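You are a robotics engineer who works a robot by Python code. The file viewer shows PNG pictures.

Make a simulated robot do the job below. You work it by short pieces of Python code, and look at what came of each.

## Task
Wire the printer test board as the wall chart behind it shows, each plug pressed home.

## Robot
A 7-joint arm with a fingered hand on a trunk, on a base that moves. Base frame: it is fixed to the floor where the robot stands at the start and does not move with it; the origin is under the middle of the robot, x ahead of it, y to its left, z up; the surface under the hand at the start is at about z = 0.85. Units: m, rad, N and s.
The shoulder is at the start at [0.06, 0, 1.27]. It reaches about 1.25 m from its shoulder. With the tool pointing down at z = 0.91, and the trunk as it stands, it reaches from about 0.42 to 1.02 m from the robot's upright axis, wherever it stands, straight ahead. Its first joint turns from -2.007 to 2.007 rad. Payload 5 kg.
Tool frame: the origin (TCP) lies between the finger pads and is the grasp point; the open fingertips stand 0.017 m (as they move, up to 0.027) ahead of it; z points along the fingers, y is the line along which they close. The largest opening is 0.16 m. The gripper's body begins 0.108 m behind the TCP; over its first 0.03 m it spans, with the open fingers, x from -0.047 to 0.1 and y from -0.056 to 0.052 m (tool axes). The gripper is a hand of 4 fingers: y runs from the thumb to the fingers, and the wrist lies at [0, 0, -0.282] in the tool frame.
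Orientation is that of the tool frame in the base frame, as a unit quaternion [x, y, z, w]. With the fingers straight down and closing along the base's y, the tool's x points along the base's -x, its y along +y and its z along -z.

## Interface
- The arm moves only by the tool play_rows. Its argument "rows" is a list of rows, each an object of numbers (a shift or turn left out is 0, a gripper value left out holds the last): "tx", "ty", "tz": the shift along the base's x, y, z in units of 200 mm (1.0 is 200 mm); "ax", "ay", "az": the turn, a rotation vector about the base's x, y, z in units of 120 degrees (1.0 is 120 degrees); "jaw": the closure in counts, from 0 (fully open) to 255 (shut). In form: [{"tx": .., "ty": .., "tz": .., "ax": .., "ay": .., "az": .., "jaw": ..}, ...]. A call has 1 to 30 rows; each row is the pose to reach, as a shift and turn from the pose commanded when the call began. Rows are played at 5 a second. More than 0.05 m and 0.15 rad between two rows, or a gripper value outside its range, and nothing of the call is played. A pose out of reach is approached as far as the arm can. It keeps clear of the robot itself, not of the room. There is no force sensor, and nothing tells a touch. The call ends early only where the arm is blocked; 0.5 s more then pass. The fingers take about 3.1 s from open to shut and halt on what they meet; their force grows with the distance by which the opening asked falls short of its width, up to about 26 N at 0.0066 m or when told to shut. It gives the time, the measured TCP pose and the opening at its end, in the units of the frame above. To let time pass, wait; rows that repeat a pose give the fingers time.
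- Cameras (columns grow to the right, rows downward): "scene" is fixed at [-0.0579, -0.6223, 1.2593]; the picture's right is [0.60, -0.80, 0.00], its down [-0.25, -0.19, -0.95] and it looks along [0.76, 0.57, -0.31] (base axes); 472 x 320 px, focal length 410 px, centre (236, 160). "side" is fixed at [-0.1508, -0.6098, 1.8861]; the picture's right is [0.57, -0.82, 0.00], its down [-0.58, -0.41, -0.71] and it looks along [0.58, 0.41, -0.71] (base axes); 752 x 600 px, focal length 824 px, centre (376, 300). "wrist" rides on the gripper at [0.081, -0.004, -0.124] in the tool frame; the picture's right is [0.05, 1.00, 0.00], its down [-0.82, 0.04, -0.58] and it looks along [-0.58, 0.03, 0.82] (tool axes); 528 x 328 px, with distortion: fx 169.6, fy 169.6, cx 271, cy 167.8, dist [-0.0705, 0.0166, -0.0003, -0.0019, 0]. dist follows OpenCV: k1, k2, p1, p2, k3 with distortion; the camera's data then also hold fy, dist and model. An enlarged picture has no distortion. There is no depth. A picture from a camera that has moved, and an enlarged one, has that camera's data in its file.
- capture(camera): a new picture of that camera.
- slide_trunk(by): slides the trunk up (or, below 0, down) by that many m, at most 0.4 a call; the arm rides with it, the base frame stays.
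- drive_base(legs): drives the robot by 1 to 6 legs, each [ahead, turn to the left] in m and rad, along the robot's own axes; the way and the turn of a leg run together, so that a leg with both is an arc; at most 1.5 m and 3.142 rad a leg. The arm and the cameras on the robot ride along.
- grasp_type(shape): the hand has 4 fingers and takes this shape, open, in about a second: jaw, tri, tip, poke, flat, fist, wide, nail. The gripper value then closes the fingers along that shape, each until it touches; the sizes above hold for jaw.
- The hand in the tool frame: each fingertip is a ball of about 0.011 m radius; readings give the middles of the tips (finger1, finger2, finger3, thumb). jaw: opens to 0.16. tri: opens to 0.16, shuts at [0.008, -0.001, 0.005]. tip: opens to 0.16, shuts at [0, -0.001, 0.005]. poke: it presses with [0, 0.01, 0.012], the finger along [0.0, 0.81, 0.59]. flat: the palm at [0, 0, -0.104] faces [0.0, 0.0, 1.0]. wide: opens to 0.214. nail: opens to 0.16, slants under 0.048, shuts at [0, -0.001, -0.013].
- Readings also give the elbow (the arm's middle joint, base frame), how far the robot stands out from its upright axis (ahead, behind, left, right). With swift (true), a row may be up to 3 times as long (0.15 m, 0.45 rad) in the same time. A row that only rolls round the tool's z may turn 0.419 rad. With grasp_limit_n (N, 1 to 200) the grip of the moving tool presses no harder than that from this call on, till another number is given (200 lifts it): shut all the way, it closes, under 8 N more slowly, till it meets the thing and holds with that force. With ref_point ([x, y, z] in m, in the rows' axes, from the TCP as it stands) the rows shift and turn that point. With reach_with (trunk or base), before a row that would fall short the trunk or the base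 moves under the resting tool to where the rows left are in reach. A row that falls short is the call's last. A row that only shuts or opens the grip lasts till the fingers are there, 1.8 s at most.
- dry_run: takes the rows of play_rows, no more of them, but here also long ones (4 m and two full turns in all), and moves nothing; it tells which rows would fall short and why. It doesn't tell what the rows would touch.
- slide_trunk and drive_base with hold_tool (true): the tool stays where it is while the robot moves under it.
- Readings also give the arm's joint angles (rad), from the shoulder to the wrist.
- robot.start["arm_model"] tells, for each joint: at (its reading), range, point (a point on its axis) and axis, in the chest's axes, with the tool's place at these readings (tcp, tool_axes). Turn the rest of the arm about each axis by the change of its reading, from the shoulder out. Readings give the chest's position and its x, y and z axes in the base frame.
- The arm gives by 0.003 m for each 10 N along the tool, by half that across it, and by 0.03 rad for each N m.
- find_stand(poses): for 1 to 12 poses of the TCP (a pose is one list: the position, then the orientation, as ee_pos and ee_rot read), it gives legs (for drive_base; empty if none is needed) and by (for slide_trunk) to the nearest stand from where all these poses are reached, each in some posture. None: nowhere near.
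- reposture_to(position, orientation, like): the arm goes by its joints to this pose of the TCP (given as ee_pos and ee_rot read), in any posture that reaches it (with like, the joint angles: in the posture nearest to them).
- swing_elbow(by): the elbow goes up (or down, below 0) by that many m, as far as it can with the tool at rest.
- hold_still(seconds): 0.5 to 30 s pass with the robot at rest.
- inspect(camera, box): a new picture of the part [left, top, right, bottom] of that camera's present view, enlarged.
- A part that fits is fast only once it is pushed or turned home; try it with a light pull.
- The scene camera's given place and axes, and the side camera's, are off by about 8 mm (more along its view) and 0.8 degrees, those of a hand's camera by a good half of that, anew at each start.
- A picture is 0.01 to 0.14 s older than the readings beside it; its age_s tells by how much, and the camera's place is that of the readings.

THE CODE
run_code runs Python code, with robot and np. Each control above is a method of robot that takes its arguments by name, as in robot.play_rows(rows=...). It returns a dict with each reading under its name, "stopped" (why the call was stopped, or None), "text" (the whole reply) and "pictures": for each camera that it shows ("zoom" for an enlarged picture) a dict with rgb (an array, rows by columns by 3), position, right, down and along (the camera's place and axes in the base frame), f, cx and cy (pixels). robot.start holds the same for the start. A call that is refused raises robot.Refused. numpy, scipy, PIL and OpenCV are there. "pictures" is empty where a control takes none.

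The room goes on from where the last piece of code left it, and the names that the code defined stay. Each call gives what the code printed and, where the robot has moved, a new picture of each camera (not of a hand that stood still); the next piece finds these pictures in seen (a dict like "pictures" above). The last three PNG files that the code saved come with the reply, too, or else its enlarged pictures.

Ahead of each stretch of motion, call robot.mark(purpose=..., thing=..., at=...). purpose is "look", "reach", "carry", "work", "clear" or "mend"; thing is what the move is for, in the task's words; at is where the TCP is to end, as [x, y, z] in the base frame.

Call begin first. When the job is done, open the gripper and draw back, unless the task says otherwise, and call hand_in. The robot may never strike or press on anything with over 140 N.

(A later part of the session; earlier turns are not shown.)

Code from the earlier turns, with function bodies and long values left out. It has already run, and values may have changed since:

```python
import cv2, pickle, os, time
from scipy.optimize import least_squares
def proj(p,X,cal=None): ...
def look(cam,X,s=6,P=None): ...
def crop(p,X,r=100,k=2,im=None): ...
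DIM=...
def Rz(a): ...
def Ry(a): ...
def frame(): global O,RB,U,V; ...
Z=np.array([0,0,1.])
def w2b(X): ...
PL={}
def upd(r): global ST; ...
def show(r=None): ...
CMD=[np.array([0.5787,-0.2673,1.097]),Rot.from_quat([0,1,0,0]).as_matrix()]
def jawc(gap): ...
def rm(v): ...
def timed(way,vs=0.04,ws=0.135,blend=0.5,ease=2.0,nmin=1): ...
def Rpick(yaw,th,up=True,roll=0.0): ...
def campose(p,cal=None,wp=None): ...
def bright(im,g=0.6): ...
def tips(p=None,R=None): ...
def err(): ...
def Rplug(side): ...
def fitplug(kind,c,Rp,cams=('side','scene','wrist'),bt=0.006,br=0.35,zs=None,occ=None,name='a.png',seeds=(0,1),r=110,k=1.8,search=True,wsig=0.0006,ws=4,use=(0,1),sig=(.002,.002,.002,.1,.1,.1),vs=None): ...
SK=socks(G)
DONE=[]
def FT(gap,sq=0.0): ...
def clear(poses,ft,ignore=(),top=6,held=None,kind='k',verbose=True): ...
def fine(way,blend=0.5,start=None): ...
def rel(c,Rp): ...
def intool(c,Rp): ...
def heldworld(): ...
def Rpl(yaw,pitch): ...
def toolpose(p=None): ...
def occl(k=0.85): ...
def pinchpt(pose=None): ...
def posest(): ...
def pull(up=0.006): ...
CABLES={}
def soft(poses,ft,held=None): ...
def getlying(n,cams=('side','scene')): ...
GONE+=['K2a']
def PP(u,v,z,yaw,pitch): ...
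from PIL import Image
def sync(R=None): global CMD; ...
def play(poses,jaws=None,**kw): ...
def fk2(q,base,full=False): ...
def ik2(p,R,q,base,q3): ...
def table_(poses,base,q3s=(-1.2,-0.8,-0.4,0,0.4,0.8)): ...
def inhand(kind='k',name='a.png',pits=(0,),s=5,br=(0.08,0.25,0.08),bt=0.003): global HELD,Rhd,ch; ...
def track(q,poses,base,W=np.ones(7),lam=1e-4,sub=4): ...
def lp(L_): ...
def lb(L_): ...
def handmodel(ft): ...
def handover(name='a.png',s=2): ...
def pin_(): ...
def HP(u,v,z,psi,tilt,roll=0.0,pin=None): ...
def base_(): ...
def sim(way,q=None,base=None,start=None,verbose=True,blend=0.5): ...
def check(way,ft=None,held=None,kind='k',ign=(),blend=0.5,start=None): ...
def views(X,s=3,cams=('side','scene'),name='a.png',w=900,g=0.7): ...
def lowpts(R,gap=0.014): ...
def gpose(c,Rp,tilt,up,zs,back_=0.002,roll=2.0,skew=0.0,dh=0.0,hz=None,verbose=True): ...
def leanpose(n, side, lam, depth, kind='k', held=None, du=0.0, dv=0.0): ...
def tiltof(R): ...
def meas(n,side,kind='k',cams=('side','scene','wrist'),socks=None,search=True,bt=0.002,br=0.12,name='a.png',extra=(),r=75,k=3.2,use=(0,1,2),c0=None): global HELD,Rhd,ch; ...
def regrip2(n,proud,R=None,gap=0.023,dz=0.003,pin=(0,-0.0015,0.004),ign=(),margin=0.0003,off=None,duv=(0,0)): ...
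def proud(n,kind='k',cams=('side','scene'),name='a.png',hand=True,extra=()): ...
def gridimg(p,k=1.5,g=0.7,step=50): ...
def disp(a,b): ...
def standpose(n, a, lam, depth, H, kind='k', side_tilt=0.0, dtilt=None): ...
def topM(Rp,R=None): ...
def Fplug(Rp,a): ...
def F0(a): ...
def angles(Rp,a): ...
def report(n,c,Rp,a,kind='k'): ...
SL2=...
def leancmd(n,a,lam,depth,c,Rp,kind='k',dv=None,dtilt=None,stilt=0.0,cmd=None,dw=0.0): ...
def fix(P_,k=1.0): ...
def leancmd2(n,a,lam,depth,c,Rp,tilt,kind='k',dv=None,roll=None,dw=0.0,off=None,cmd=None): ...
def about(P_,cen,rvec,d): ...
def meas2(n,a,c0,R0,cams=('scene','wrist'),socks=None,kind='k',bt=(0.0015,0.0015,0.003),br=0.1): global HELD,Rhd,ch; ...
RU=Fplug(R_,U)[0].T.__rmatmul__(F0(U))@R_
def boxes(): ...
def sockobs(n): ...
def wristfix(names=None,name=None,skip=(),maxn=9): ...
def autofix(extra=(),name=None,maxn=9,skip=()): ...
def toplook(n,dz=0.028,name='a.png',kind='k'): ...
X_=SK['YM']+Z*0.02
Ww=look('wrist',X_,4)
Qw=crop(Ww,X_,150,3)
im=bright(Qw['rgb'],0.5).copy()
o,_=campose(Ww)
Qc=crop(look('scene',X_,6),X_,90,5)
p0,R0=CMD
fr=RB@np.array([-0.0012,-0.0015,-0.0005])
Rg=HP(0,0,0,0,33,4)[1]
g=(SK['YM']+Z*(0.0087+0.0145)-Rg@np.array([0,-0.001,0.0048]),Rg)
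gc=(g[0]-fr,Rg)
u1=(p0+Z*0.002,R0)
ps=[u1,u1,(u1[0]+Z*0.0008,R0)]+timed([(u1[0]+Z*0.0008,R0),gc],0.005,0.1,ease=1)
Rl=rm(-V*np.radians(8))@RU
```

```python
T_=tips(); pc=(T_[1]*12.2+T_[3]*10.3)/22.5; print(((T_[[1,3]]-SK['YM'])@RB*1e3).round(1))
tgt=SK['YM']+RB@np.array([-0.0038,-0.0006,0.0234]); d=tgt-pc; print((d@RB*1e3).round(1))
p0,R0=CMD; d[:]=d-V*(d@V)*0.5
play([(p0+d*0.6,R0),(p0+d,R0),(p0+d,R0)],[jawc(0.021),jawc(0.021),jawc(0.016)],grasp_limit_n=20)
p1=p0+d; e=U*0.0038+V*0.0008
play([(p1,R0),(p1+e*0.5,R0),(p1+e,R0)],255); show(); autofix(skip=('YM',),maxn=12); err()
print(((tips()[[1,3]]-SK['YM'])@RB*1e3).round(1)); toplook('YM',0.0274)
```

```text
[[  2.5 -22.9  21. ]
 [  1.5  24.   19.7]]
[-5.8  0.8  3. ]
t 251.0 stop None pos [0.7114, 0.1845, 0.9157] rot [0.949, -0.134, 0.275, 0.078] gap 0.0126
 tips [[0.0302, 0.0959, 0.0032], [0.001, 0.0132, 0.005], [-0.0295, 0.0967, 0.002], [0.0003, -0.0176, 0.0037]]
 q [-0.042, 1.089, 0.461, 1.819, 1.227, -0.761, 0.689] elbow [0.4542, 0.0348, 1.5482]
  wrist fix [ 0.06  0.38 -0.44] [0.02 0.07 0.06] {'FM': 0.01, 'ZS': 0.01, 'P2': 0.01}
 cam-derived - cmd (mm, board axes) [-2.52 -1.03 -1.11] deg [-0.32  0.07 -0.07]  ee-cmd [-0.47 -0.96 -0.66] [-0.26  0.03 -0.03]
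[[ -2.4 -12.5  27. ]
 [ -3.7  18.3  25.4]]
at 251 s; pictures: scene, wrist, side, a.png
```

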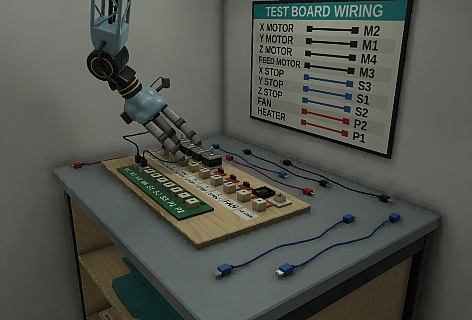

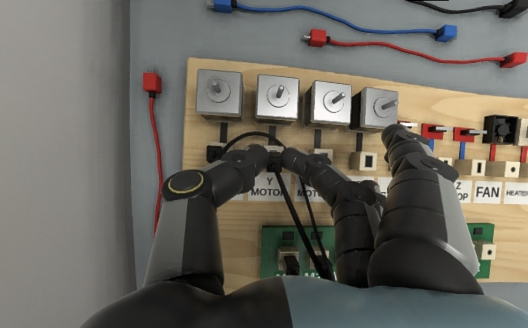

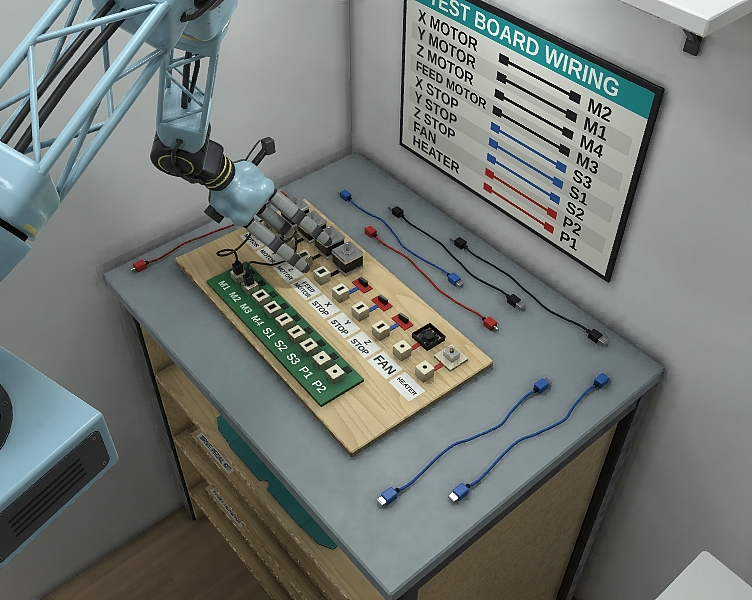

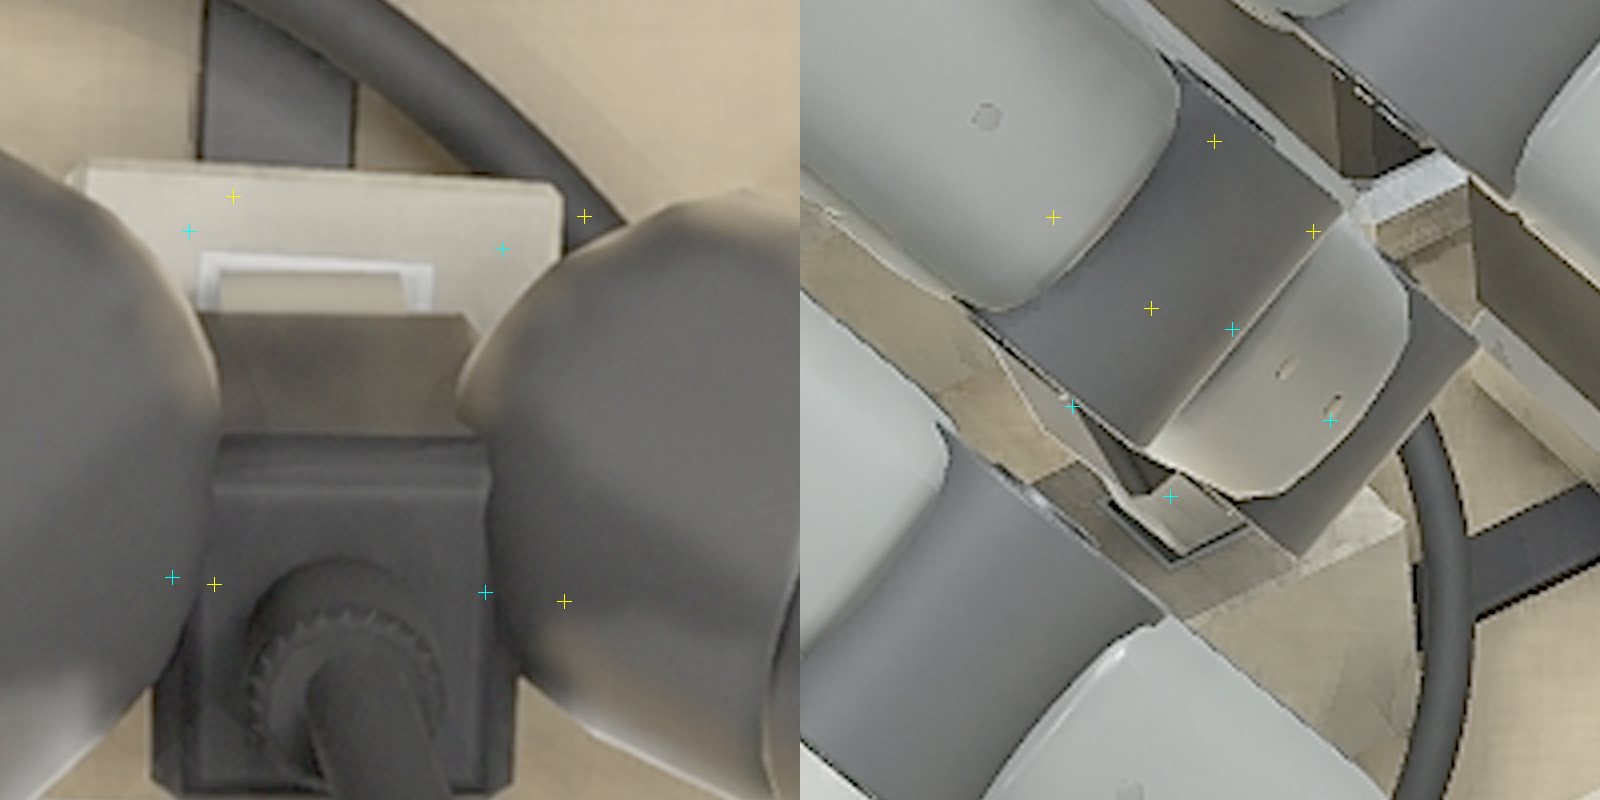

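```python
def manual(kind,c,Rp,obs,sig=(.003,.003,.003,.2,.2,.2),wpx=3.0):
    # obs: (picture, point a, point b (plug frame, mm) , pixels): pixels lie on the line a-b; b None: a single point
    def f(w):
        cc,RR=c+w[:3]*sig[:3],Rp@rm(w[3:]*sig[3:]); r=list(w)
        for p,a,b,px in obs:
            A=proj(p,cc+RR@np.array(a)*1e-3)[0]
            if b is None: r+=list((A-np.array(px[0]))/wpx)
            else:
                B=proj(p,cc+RR@np.array(b)*1e-3)[0]; t=(B-A)/np.linalg.norm(B-A); r+=[(t[0]*(q[1]-A[1])-t[1]*(q[0]-A[0]))/wpx for q in px]
        return np.array(r)
    sig=np.array(sig); s=least_squares(f,np.zeros(6)); print('  res',f(s.x)[6:].round(1)); return c+s.x[:3]*sig[:3],Rp@rm(s.x[3:]*sig[3:])
Rl=rm(-U*np.radians(4))@rm(-V*np.radians(16))@RU
for sd in (0,1):
    ch,Rhd=fitplug('k',SK['YM']-Z*0.002+U*0.0005-Rl[:,0]*0.0222,Rl,cams=('side','wrist'),ws=6,bt=(0.0015,0.0015,0.002),br=0.08,seeds=(sd,),occ=occl(0.7),wsig=1e-4,r=150,k=2.5,sig=(.001,.001,.001,.03,.03,.03),use=(0,1,2),name='a.png'); report('YM',ch,Rhd,U); rel(ch,Rhd)
```

```text
scores [np.float64(0.452)]
uvz [0.111  0.1694 0.9052] yaw(board),pitch,roll [-1.6 71.5 86. ] low 0.8823 wcam [ 0. -0.  0.] sd [0.1  0.11 0.29] [0.7 0.5 0.3] [(37, 0.49), (177, 0.38)] 11s
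  tip - slot (u,v,z) mm [ 1.19  1.52 -1.44] side tilt -1.3 twist -2.3 lean 18.5 hand tilt 32.9
  finger, thumb in plug frame [-5.8  5.  14.5] [ -5.    4.6 -16.3]
scores [np.float64(0.437)]
uvz [0.111  0.1692 0.9059] yaw(board),pitch,roll [-9.8 71.4 77.7] low 0.8828 wcam [-0. -0.  0.] sd [0.1  0.11 0.26] [0.7 0.4 0.2] [(37, 0.57), (181, 0.42)] 8s
  tip - slot (u,v,z) mm [ 1.12  0.32 -0.76] side tilt -3.9 twist -1.9 lean 18.3 hand tilt 32.9
  finger, thumb in plug frame [-4.6  4.6 14.5] [ -5.1   4.6 -16.3]
at 251 s; pictures: a.png
```

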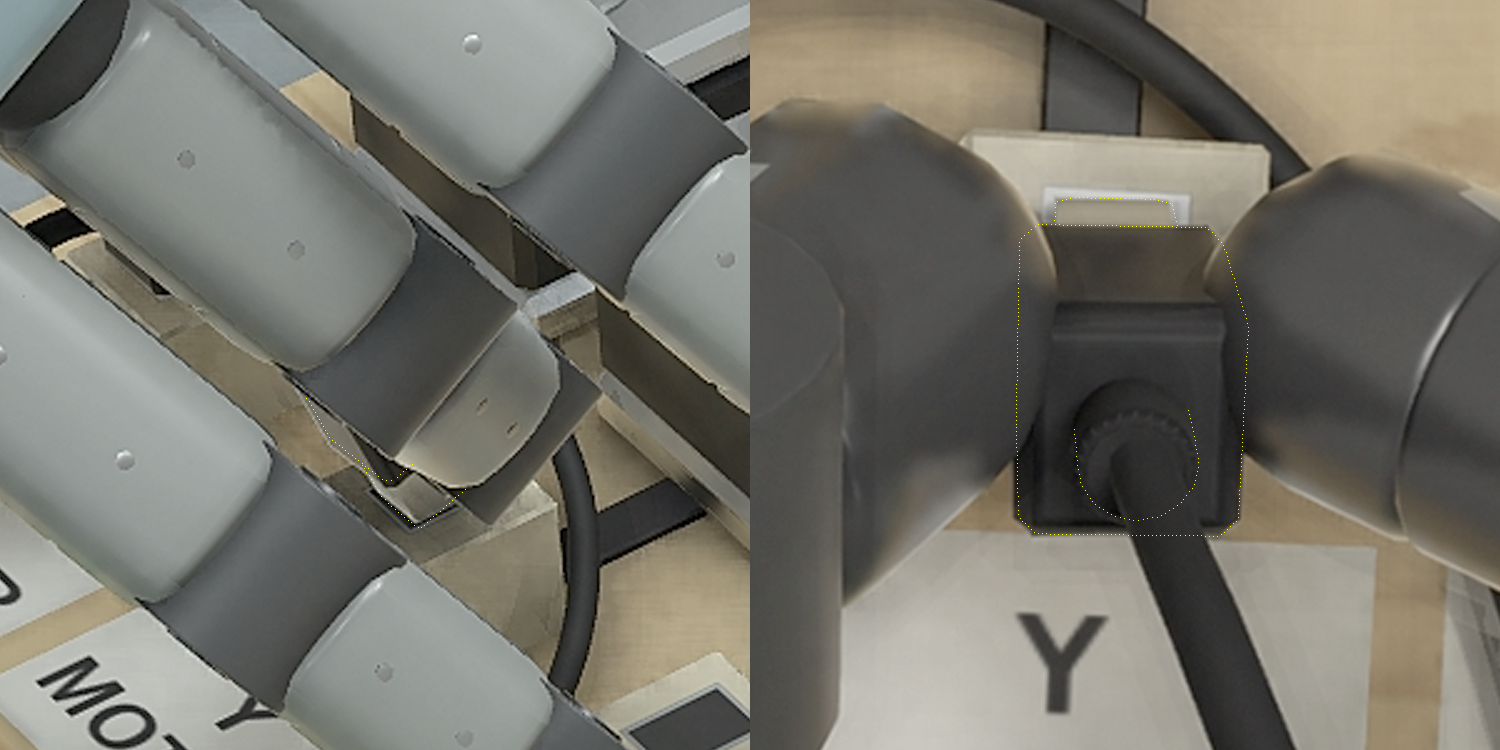

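```python
def leancmd(n,a,lam,depth,c,Rp,kind='k',dv=None,dtilt=None,stilt=0.0,cmd=None,dw=0.0,pre=0.0):
    cmd=cmd or CMD; a=np.array(a,float); F,k=Fplug(Rp,a); w,t=SL2[kind][k]; e=angles(Rp,a); l=np.radians(lam)
    if dv is None: dv=-w/2+t/2*np.cos(l)+max(0,t/2*np.sin(l)+depth)*np.tan(l)-pre     # rear face on the rear rim
    Fd=F0(a)@Ry(np.radians(stilt))@Rz(l); D=Fd@F.T
    cd=SK[n]-Z*depth+a*dv+F0(a)[:,2]*dw-Fd[:,0]*(0.010+DIM[kind][3])
    pp=pinchpt(cmd); off=pp-pinchpt(toolpose()); pn=cd+D@(pp-off-c)+off; R=D@cmd[1]
    if dtilt is not None: R=rm(Fd[:,2]*np.radians(dtilt+(e[2]-lam)))@R
    return pn-R@cmd[1].T@(pp-cmd[0]),R
SL2['k']={2:(0.0087,0.0082),1:(0.0123,0.0118)}
A=[leancmd('YM',U,l,d,ch,Rhd,stilt=s_,pre=pr) for l,d,s_,pr in ((17,0.0006,-2.5,0.0002),(14,0.0009,-1,0.0003),(10,0.0018,-0.5,0.0002),(6,0.003,-0.5,0),(3,0.0045,-0.5,0),(2,0.006,-0.5,0))]
print([round(tiltof(a_[1]),1) for a_ in A],A[-1][1][2,1]); offs_=toolpose()[0]-CMD[0]
m=clear([(P_[0]+offs_,P_[1]) for P_ in A],np.array(ST['fingertips'])); assert m>0
play(A); show(); autofix(skip=('YM',),maxn=12); err(); print(((tips()[[1,3]]-SK['YM'])@RB*1e3).round(1))
meas2('YM',U,SK['YM']+Z*0.017,RU,cams=('scene','wrist'))
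```

```text
[np.float64(31.7), np.float64(28.7), np.float64(24.7), np.float64(20.7), np.float64(17.7), np.float64(16.7)] 0.019848659899666932
  clearance mm: thumbmid/stubXM 4.5@5, fingernail/sockYM 6.7@5, idle/motorFM 7.2@5, thumb/stubXM 8.9@5, thumbDIP/stubXM 9.6@0, thumb/sockYM 9.9@5 of 6
t 252.6 stop None pos [0.7197, 0.1804, 0.9128] rot [0.975, -0.166, 0.143, 0.034] gap 0.0125
 tips [[0.0302, 0.0949, 0.0052], [0.0001, 0.0137, 0.005], [-0.0302, 0.0947, 0.004], [0.0002, -0.017, 0.0027]]
 q [0.098, 1.121, 0.572, 1.681, 1.705, -0.66, 0.173] elbow [0.4595, -0.0234, 1.5369]
  wrist fix [-0.13  0.85 -1.03] [0.07 0.15 0.06] {'YS': 0.05, 'ZS': 0.06, 'P2': 0.02}
 cam-derived - cmd (mm, board axes) [-0.52 -1.52 -0.47] deg [-0.24 -0.08 -0.3 ]  ee-cmd [ 1.04 -0.53  0.93] [ 0.05 -0.18 -0.39]
[[  4.7 -15.3  21.4]
 [  5.3  15.5  22.9]]
scores [np.float64(0.391)]
uvz [0.1176 0.1675 0.9019] yaw(board),pitch,roll [ 66.8  86.4 157.6] low 0.8795 wcam [-0.  0.  0.] sd [0.16 0.12 0.41] [0.9 0.6 0.5] [(20, 0.35), (152, 0.39)] 9s
  tip - slot (u,v,z) mm [ 1.28  1.13 -5.79] side tilt 3.3 twist 0.8 lean 1.4 hand tilt 16.7
  finger, thumb in plug frame [-5.8  4.3 14.8] [ -5.5   4.5 -16. ]
 cam-derived - cmd (mm, board axes) [-0.52 -1.52 -0.47] deg [-0.24 -0.08 -0.3 ]  ee-cmd [ 1.04 -0.53  0.93] [ 0.05 -0.18 -0.39]
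at 253 s; pictures: scene, wrist, side, a.png
```

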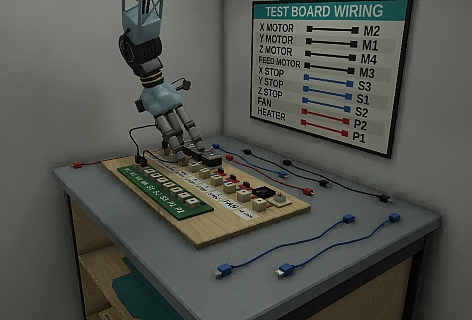

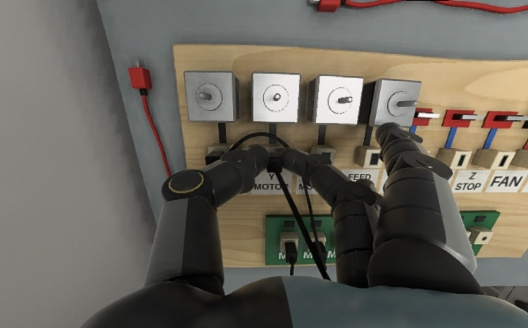

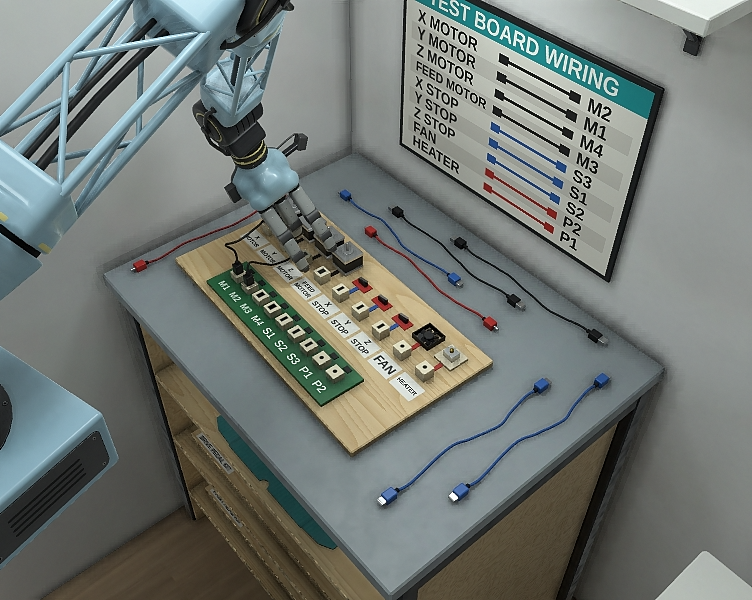

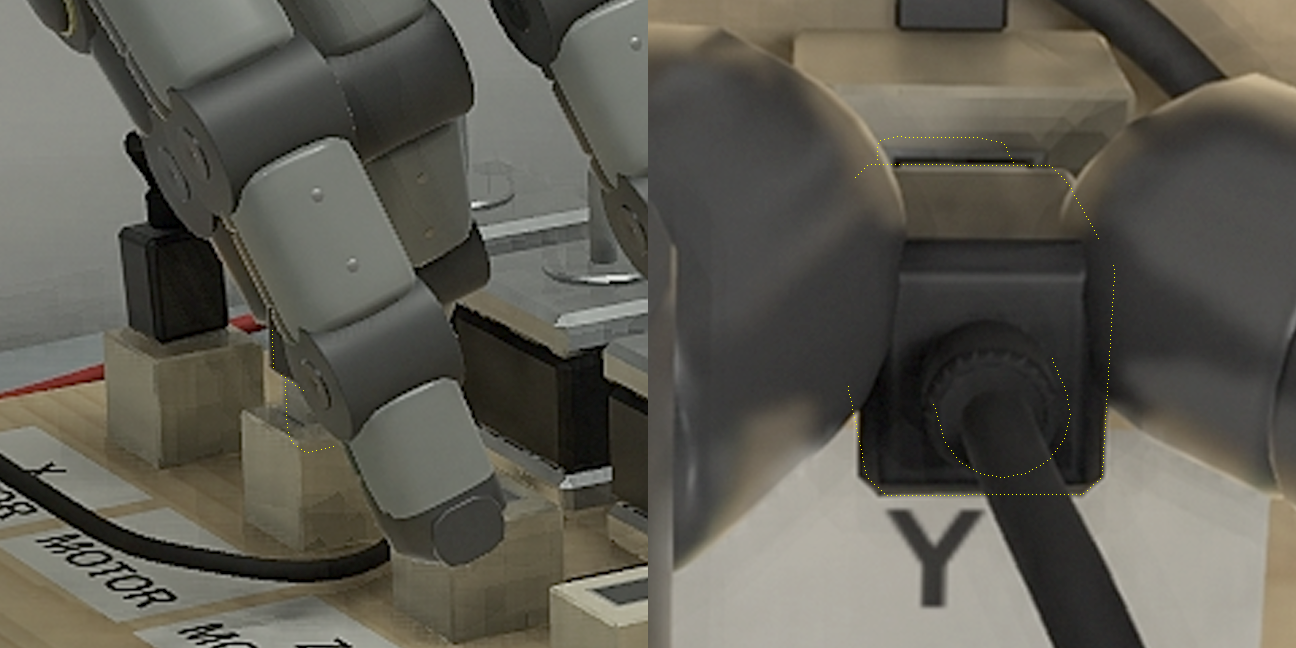

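```python
import time, inspect as _i
show(); views(SK['YM']+Z*0.03,5,('side','scene','wrist'),w=700)
print(CMD[0], toolpose()[0], (pinchpt(toolpose())-SK['YM'])@RB*1e3)
```

```text
t 252.6 stop None pos [0.7197, 0.1804, 0.9128] rot [0.975, -0.166, 0.143, 0.034] gap 0.0125
 tips [[0.0302, 0.0949, 0.0052], [0.0001, 0.0137, 0.005], [-0.0302, 0.0947, 0.004], [0.0002, -0.017, 0.0027]]
 q [0.098, 1.121, 0.572, 1.681, 1.705, -0.66, 0.173] elbow [0.4595, -0.0234, 1.5369]
[0.7189 0.1812 0.9119] [0.7179 0.1799 0.9114] [ 4.9598 -1.1953 22.0889]
at 253 s; pictures: a.png
```

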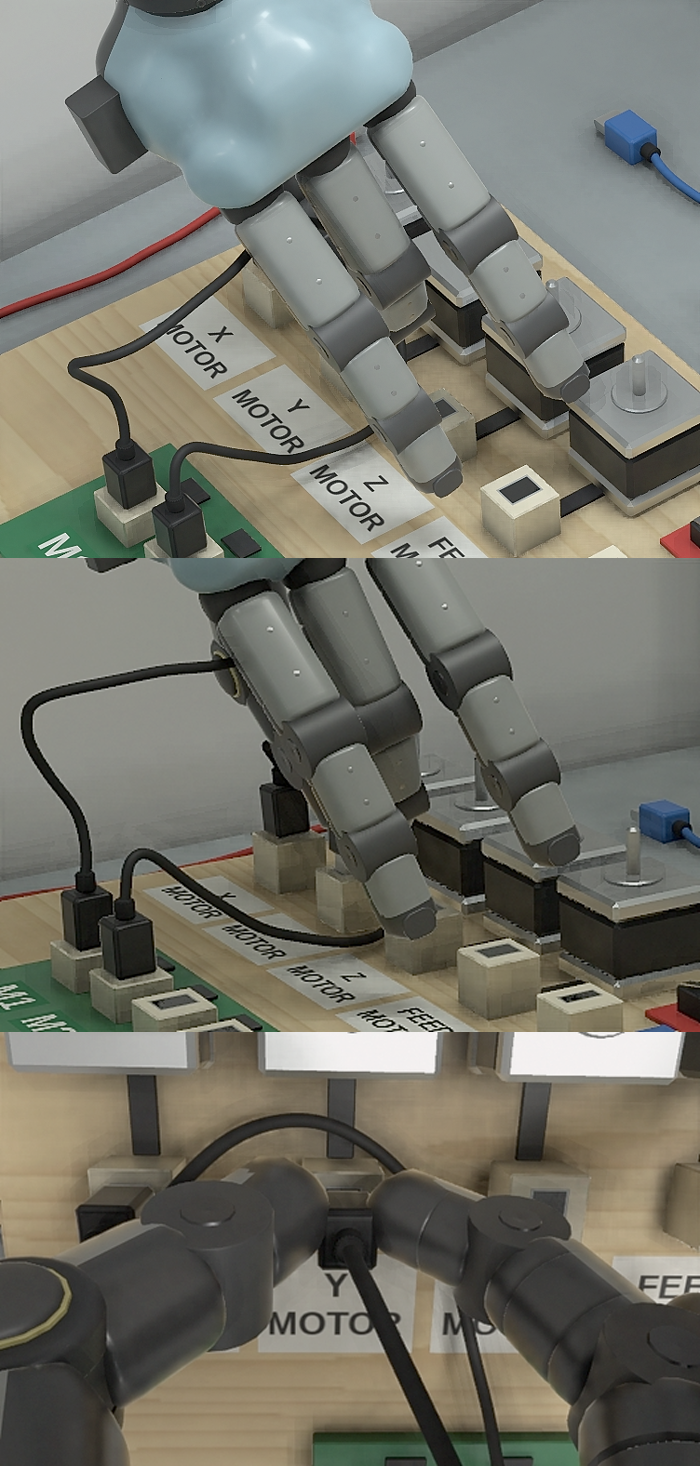

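```python
ft=np.array(ST['fingertips']); pa=toolpose()
for dt in (0,4,8):
    pp=pinchpt(pa); P=about(pa,pp,-V*np.radians(dt),-Z*0.0065); print(dt,tiltof(P[1])); clear([P],ft,top=8)
```

```text
0 16.775080987836695
  clearance mm: idle/motorFM -0.3@0, thumbmid/stubXM 2.2@0, fingernail/sockYM 2.9@0, thumb/sockYM 4.8@0, finger/sockYM 5.2@0, thumbDIP/plugXM 8.3@0, thumbnail/sockYM 8.4@0, idle/sockFM 8.8@0 of 1
4 20.773322252210363
  clearance mm: idle/motorFM 1.6@0, thumbmid/stubXM 2.1@0, fingernail/sockYM 2.9@0, thumb/sockYM 4.8@0, finger/sockYM 5.2@0, idle/sockFM 7.4@0, thumbDIP/plugXM 8.0@0, thumbnail/sockYM 8.4@0 of 1
8 24.771467694166507
  clearance mm: thumbmid/stubXM 2.3@0, fingernail/sockYM 2.9@0, idle/motorFM 3.5@0, thumb/sockYM 4.8@0, finger/sockYM 5.2@0, idle/sockFM 6.1@0, thumbDIP/plugXM 7.8@0, thumbnail/sockYM 8.4@0 of 1
at 253 s; pictures: none, as the robot has not moved
```

```python
pp=pinchpt(CMD); P0=(CMD[0].copy(),CMD[1].copy())
ps=[about(P0,pp,-V*np.radians(6*f),-Z*0.0105*f-U*0.0005*min(1,2*f)) for f in (0.15,0.35,0.55,0.75,0.9,1.0)]
robot.mark(purpose='work',thing='press black plug home in Y MOTOR',at=ps[-1][0].tolist())
r=play(ps,255,grasp_limit_n=20); show(); err()
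print((pinchpt(toolpose())-SK['YM'])@RB*1e3)
views(SK['YM']+Z*0.02,5,('side','scene','wrist'),w=700)
```

```text
t 254.1 stop None pos [0.7192, 0.181, 0.906] rot [0.967, -0.164, 0.192, 0.038] gap 0.0126
 tips [[0.0302, 0.0949, 0.0052], [0.0001, 0.0137, 0.005], [-0.0302, 0.0947, 0.004], [0.0002, -0.017, 0.0027]]
 q [0.038, 1.103, 0.499, 1.737, 1.499, -0.623, 0.419] elbow [0.4538, 0.0051, 1.5415]
 cam-derived - cmd (mm, board axes) [-0.37 -1.13  3.62] deg [ 0.32  0.19 -0.16]  ee-cmd [ 1.27 -0.1   4.78] [ 0.35  0.12 -0.17]
[ 4.5952 -0.7706 15.6719]
at 254 s; pictures: scene, wrist, side, a.png
```

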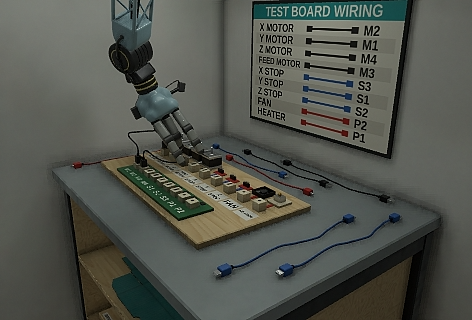

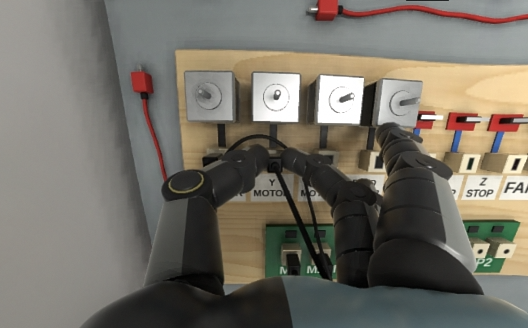

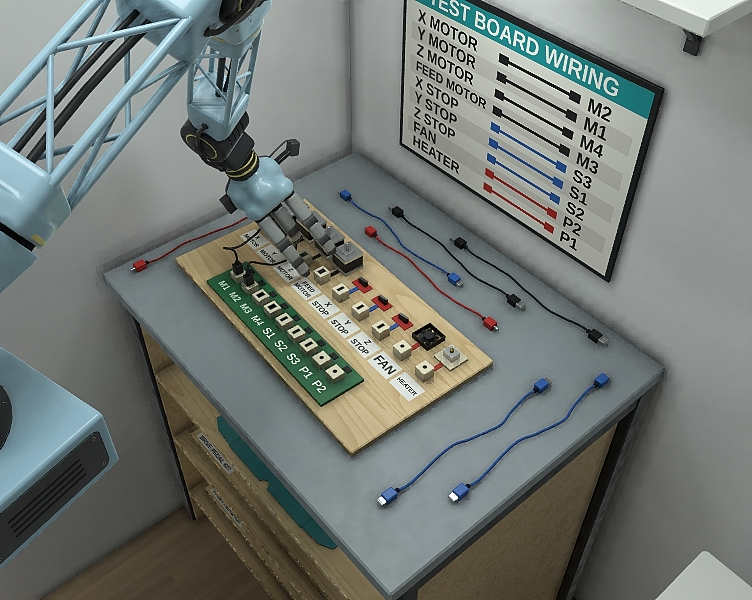

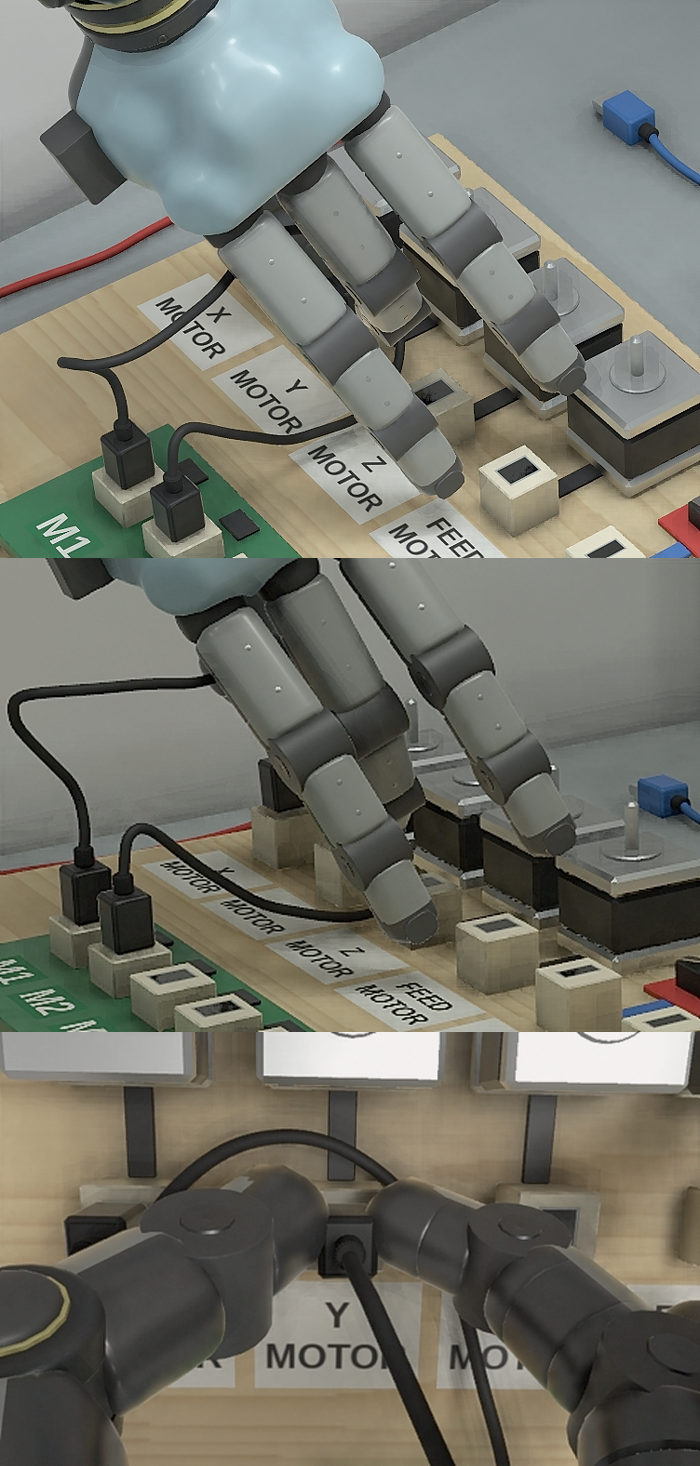

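```python
def wproud(n,kind='k',cams=('wrist',),name='a.png',sh=1.0):
    autofix(skip=(n,)); return proud(n,kind,cams=cams,name=name)
wproud('YM',cams=('wrist','scene'))
```

```text
wrist fix [-0.07  0.22  0.1 ] [-0.02 -0.02  0.03] {'YS': 0.0}
  YM proud 2.0 mm off [0.5 0.1] [ 0.3 -1.   0.4] [(120, 0.6)] all [(np.float64(1.6), 69), (np.float64(2.0), 72), (np.float64(3.6), 45), (np.float64(4.0), 43)]
at 254 s; pictures: a.png
```

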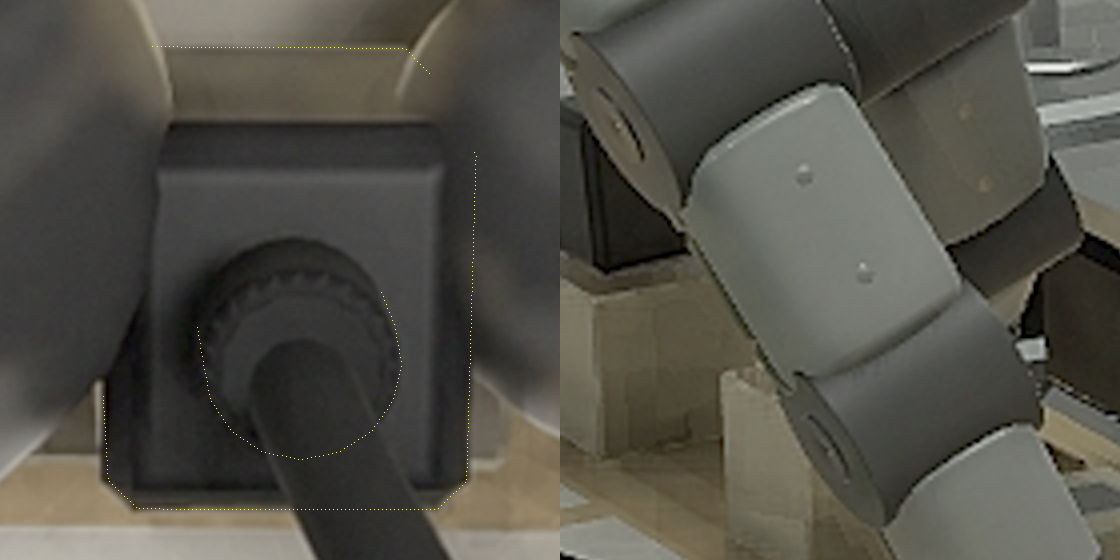

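```python
W0=look('wrist',SK['YM']+Z*0.02,6)
robot.mark(purpose='work',thing='light pull on black plug in Y MOTOR',at=(CMD[0]+Z*0.0075).tolist())
pull(0.0080); show(); err(); print((pinchpt(toolpose())-SK['YM'])@RB*1e3)
W1=look('wrist',SK['YM']+Z*0.02,6)
Image.fromarray(np.hstack([bright(crop(w,SK['YM']+Z*0.02,130,2) if False else w['rgb'][:, 100:-100],0.7) for w in (W0,W1)])).save('b.png')
wproud('YM',cams=('wrist','scene'))
```

```text
t 255.4 stop None pos [0.7189, 0.1808, 0.9079] rot [0.967, -0.163, 0.192, 0.038] gap 0.0116
 tips [[0.0303, 0.1058, -0.0012], [0.0002, 0.0164, 0.0073], [-0.0299, 0.107, -0.0012], [0.0012, -0.0175, 0.004]]
 q [0.038, 1.098, 0.501, 1.737, 1.508, -0.627, 0.412] elbow [0.4556, 0.0044, 1.5457]
 cam-derived - cmd (mm, board axes) [-0.11 -0.03 -2.07] deg [ 0.2   0.21 -0.07]  ee-cmd [ 1.04 -0.38 -1.32] [ 0.32  0.11 -0.06]
[ 5.984  -0.9709 16.4993]
  wrist fix [ 0.67  0.09 -0.28] [-0.01  0.06  0.03] {'FM': 0.01, 'YS': 0.0}
  YM proud 1.3 mm off [ 0.5 -0.2] [ 0.1 -0.4  0.2] [(128, 0.61), (3, 0.67)] all [(np.float64(0.2), 79), (np.float64(1.3), 80), (np.float64(4.1), 53), (np.float64(4.4), 50)]
at 255 s; pictures: scene, wrist, side, b.png, a.png
```

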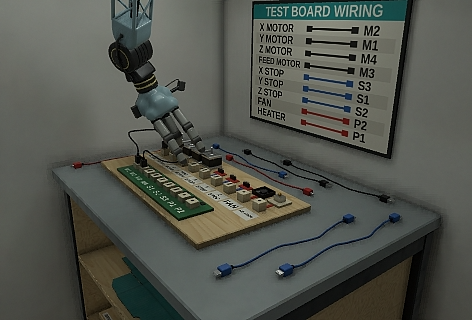

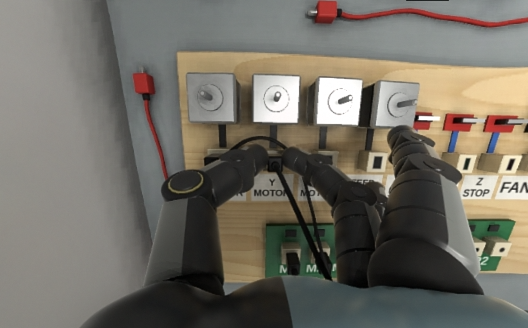

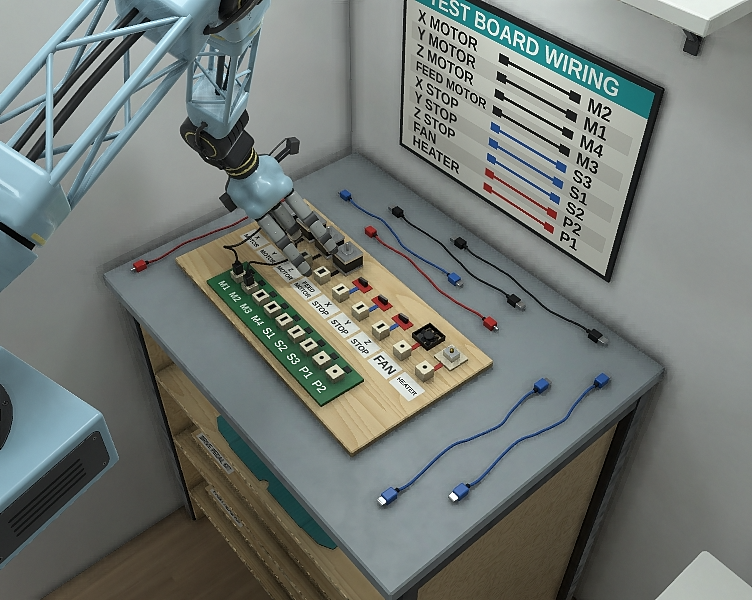

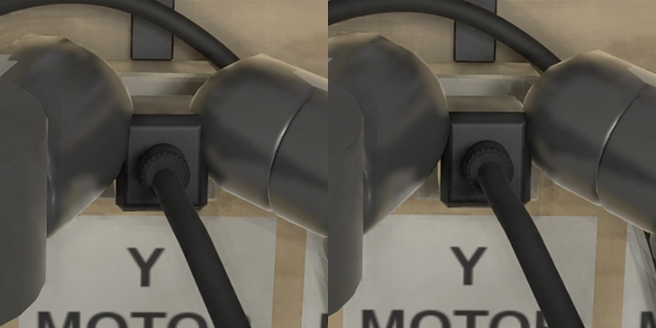

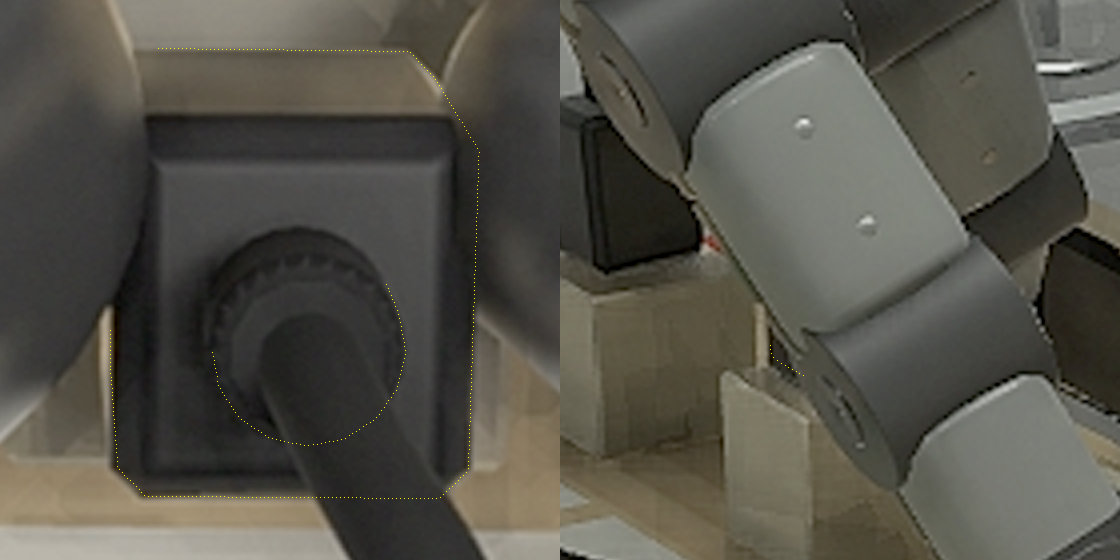

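```python
DONE.append('YM')
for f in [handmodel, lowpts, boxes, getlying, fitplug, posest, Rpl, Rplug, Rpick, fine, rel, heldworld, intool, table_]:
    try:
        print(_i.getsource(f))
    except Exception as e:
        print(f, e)
print(GONE, list(PL), list(CABLES))
```

```text
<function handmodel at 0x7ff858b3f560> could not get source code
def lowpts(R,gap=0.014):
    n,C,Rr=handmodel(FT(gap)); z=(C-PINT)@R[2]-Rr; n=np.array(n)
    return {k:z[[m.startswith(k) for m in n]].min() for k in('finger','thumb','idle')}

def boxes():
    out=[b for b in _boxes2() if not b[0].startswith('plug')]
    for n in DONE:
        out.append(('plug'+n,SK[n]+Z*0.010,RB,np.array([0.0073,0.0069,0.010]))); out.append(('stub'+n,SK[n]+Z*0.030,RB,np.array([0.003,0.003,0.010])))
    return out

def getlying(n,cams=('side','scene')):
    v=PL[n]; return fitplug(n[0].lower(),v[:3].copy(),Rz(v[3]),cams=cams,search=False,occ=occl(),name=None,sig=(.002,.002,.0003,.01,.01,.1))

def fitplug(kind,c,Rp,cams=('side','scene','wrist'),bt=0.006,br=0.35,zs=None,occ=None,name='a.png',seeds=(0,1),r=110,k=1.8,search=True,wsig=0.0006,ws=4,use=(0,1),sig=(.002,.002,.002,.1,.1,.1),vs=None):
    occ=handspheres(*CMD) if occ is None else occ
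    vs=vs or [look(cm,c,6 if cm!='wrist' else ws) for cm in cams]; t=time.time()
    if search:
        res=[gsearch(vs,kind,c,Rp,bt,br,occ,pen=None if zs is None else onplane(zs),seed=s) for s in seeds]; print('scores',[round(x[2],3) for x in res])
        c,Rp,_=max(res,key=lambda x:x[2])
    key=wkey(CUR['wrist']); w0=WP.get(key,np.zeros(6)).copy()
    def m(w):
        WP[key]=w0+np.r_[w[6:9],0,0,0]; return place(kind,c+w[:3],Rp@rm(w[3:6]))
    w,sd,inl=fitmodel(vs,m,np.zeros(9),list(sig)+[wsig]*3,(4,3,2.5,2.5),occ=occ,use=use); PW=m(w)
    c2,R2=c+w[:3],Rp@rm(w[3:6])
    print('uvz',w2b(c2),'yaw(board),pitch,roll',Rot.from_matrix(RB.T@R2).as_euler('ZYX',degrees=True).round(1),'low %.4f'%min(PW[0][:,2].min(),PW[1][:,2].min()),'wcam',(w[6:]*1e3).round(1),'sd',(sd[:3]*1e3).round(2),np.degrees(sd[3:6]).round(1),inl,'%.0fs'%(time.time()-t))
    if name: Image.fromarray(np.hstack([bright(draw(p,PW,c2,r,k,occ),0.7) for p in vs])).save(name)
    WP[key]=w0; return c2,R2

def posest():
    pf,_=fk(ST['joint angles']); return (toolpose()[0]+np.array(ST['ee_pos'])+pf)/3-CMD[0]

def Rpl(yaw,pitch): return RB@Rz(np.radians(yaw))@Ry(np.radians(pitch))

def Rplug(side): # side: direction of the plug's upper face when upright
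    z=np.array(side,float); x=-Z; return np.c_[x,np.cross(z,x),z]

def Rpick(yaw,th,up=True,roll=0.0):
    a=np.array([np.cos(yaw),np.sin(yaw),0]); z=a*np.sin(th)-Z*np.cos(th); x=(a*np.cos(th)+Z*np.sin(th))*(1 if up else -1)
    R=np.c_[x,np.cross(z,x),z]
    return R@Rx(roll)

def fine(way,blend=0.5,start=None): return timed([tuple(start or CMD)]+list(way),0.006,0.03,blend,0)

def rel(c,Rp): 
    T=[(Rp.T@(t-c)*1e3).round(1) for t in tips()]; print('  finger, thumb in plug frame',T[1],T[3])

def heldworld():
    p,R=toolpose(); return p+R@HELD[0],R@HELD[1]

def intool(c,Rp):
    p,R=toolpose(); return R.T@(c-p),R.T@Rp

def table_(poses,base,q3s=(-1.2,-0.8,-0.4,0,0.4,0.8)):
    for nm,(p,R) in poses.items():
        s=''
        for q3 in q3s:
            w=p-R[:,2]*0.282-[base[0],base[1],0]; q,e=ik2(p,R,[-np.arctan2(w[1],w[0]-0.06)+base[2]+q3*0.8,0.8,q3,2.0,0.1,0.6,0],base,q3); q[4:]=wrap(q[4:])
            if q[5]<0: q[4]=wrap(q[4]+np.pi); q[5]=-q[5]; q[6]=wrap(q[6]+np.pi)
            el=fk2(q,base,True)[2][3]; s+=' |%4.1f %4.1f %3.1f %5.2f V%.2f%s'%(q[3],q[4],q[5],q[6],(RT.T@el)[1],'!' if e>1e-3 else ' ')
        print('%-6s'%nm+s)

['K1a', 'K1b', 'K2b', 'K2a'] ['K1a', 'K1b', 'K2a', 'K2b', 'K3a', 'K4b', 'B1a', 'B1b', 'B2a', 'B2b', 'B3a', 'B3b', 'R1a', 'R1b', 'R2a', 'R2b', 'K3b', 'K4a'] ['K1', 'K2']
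at 255 s; pictures: none, as the robot has not moved
```

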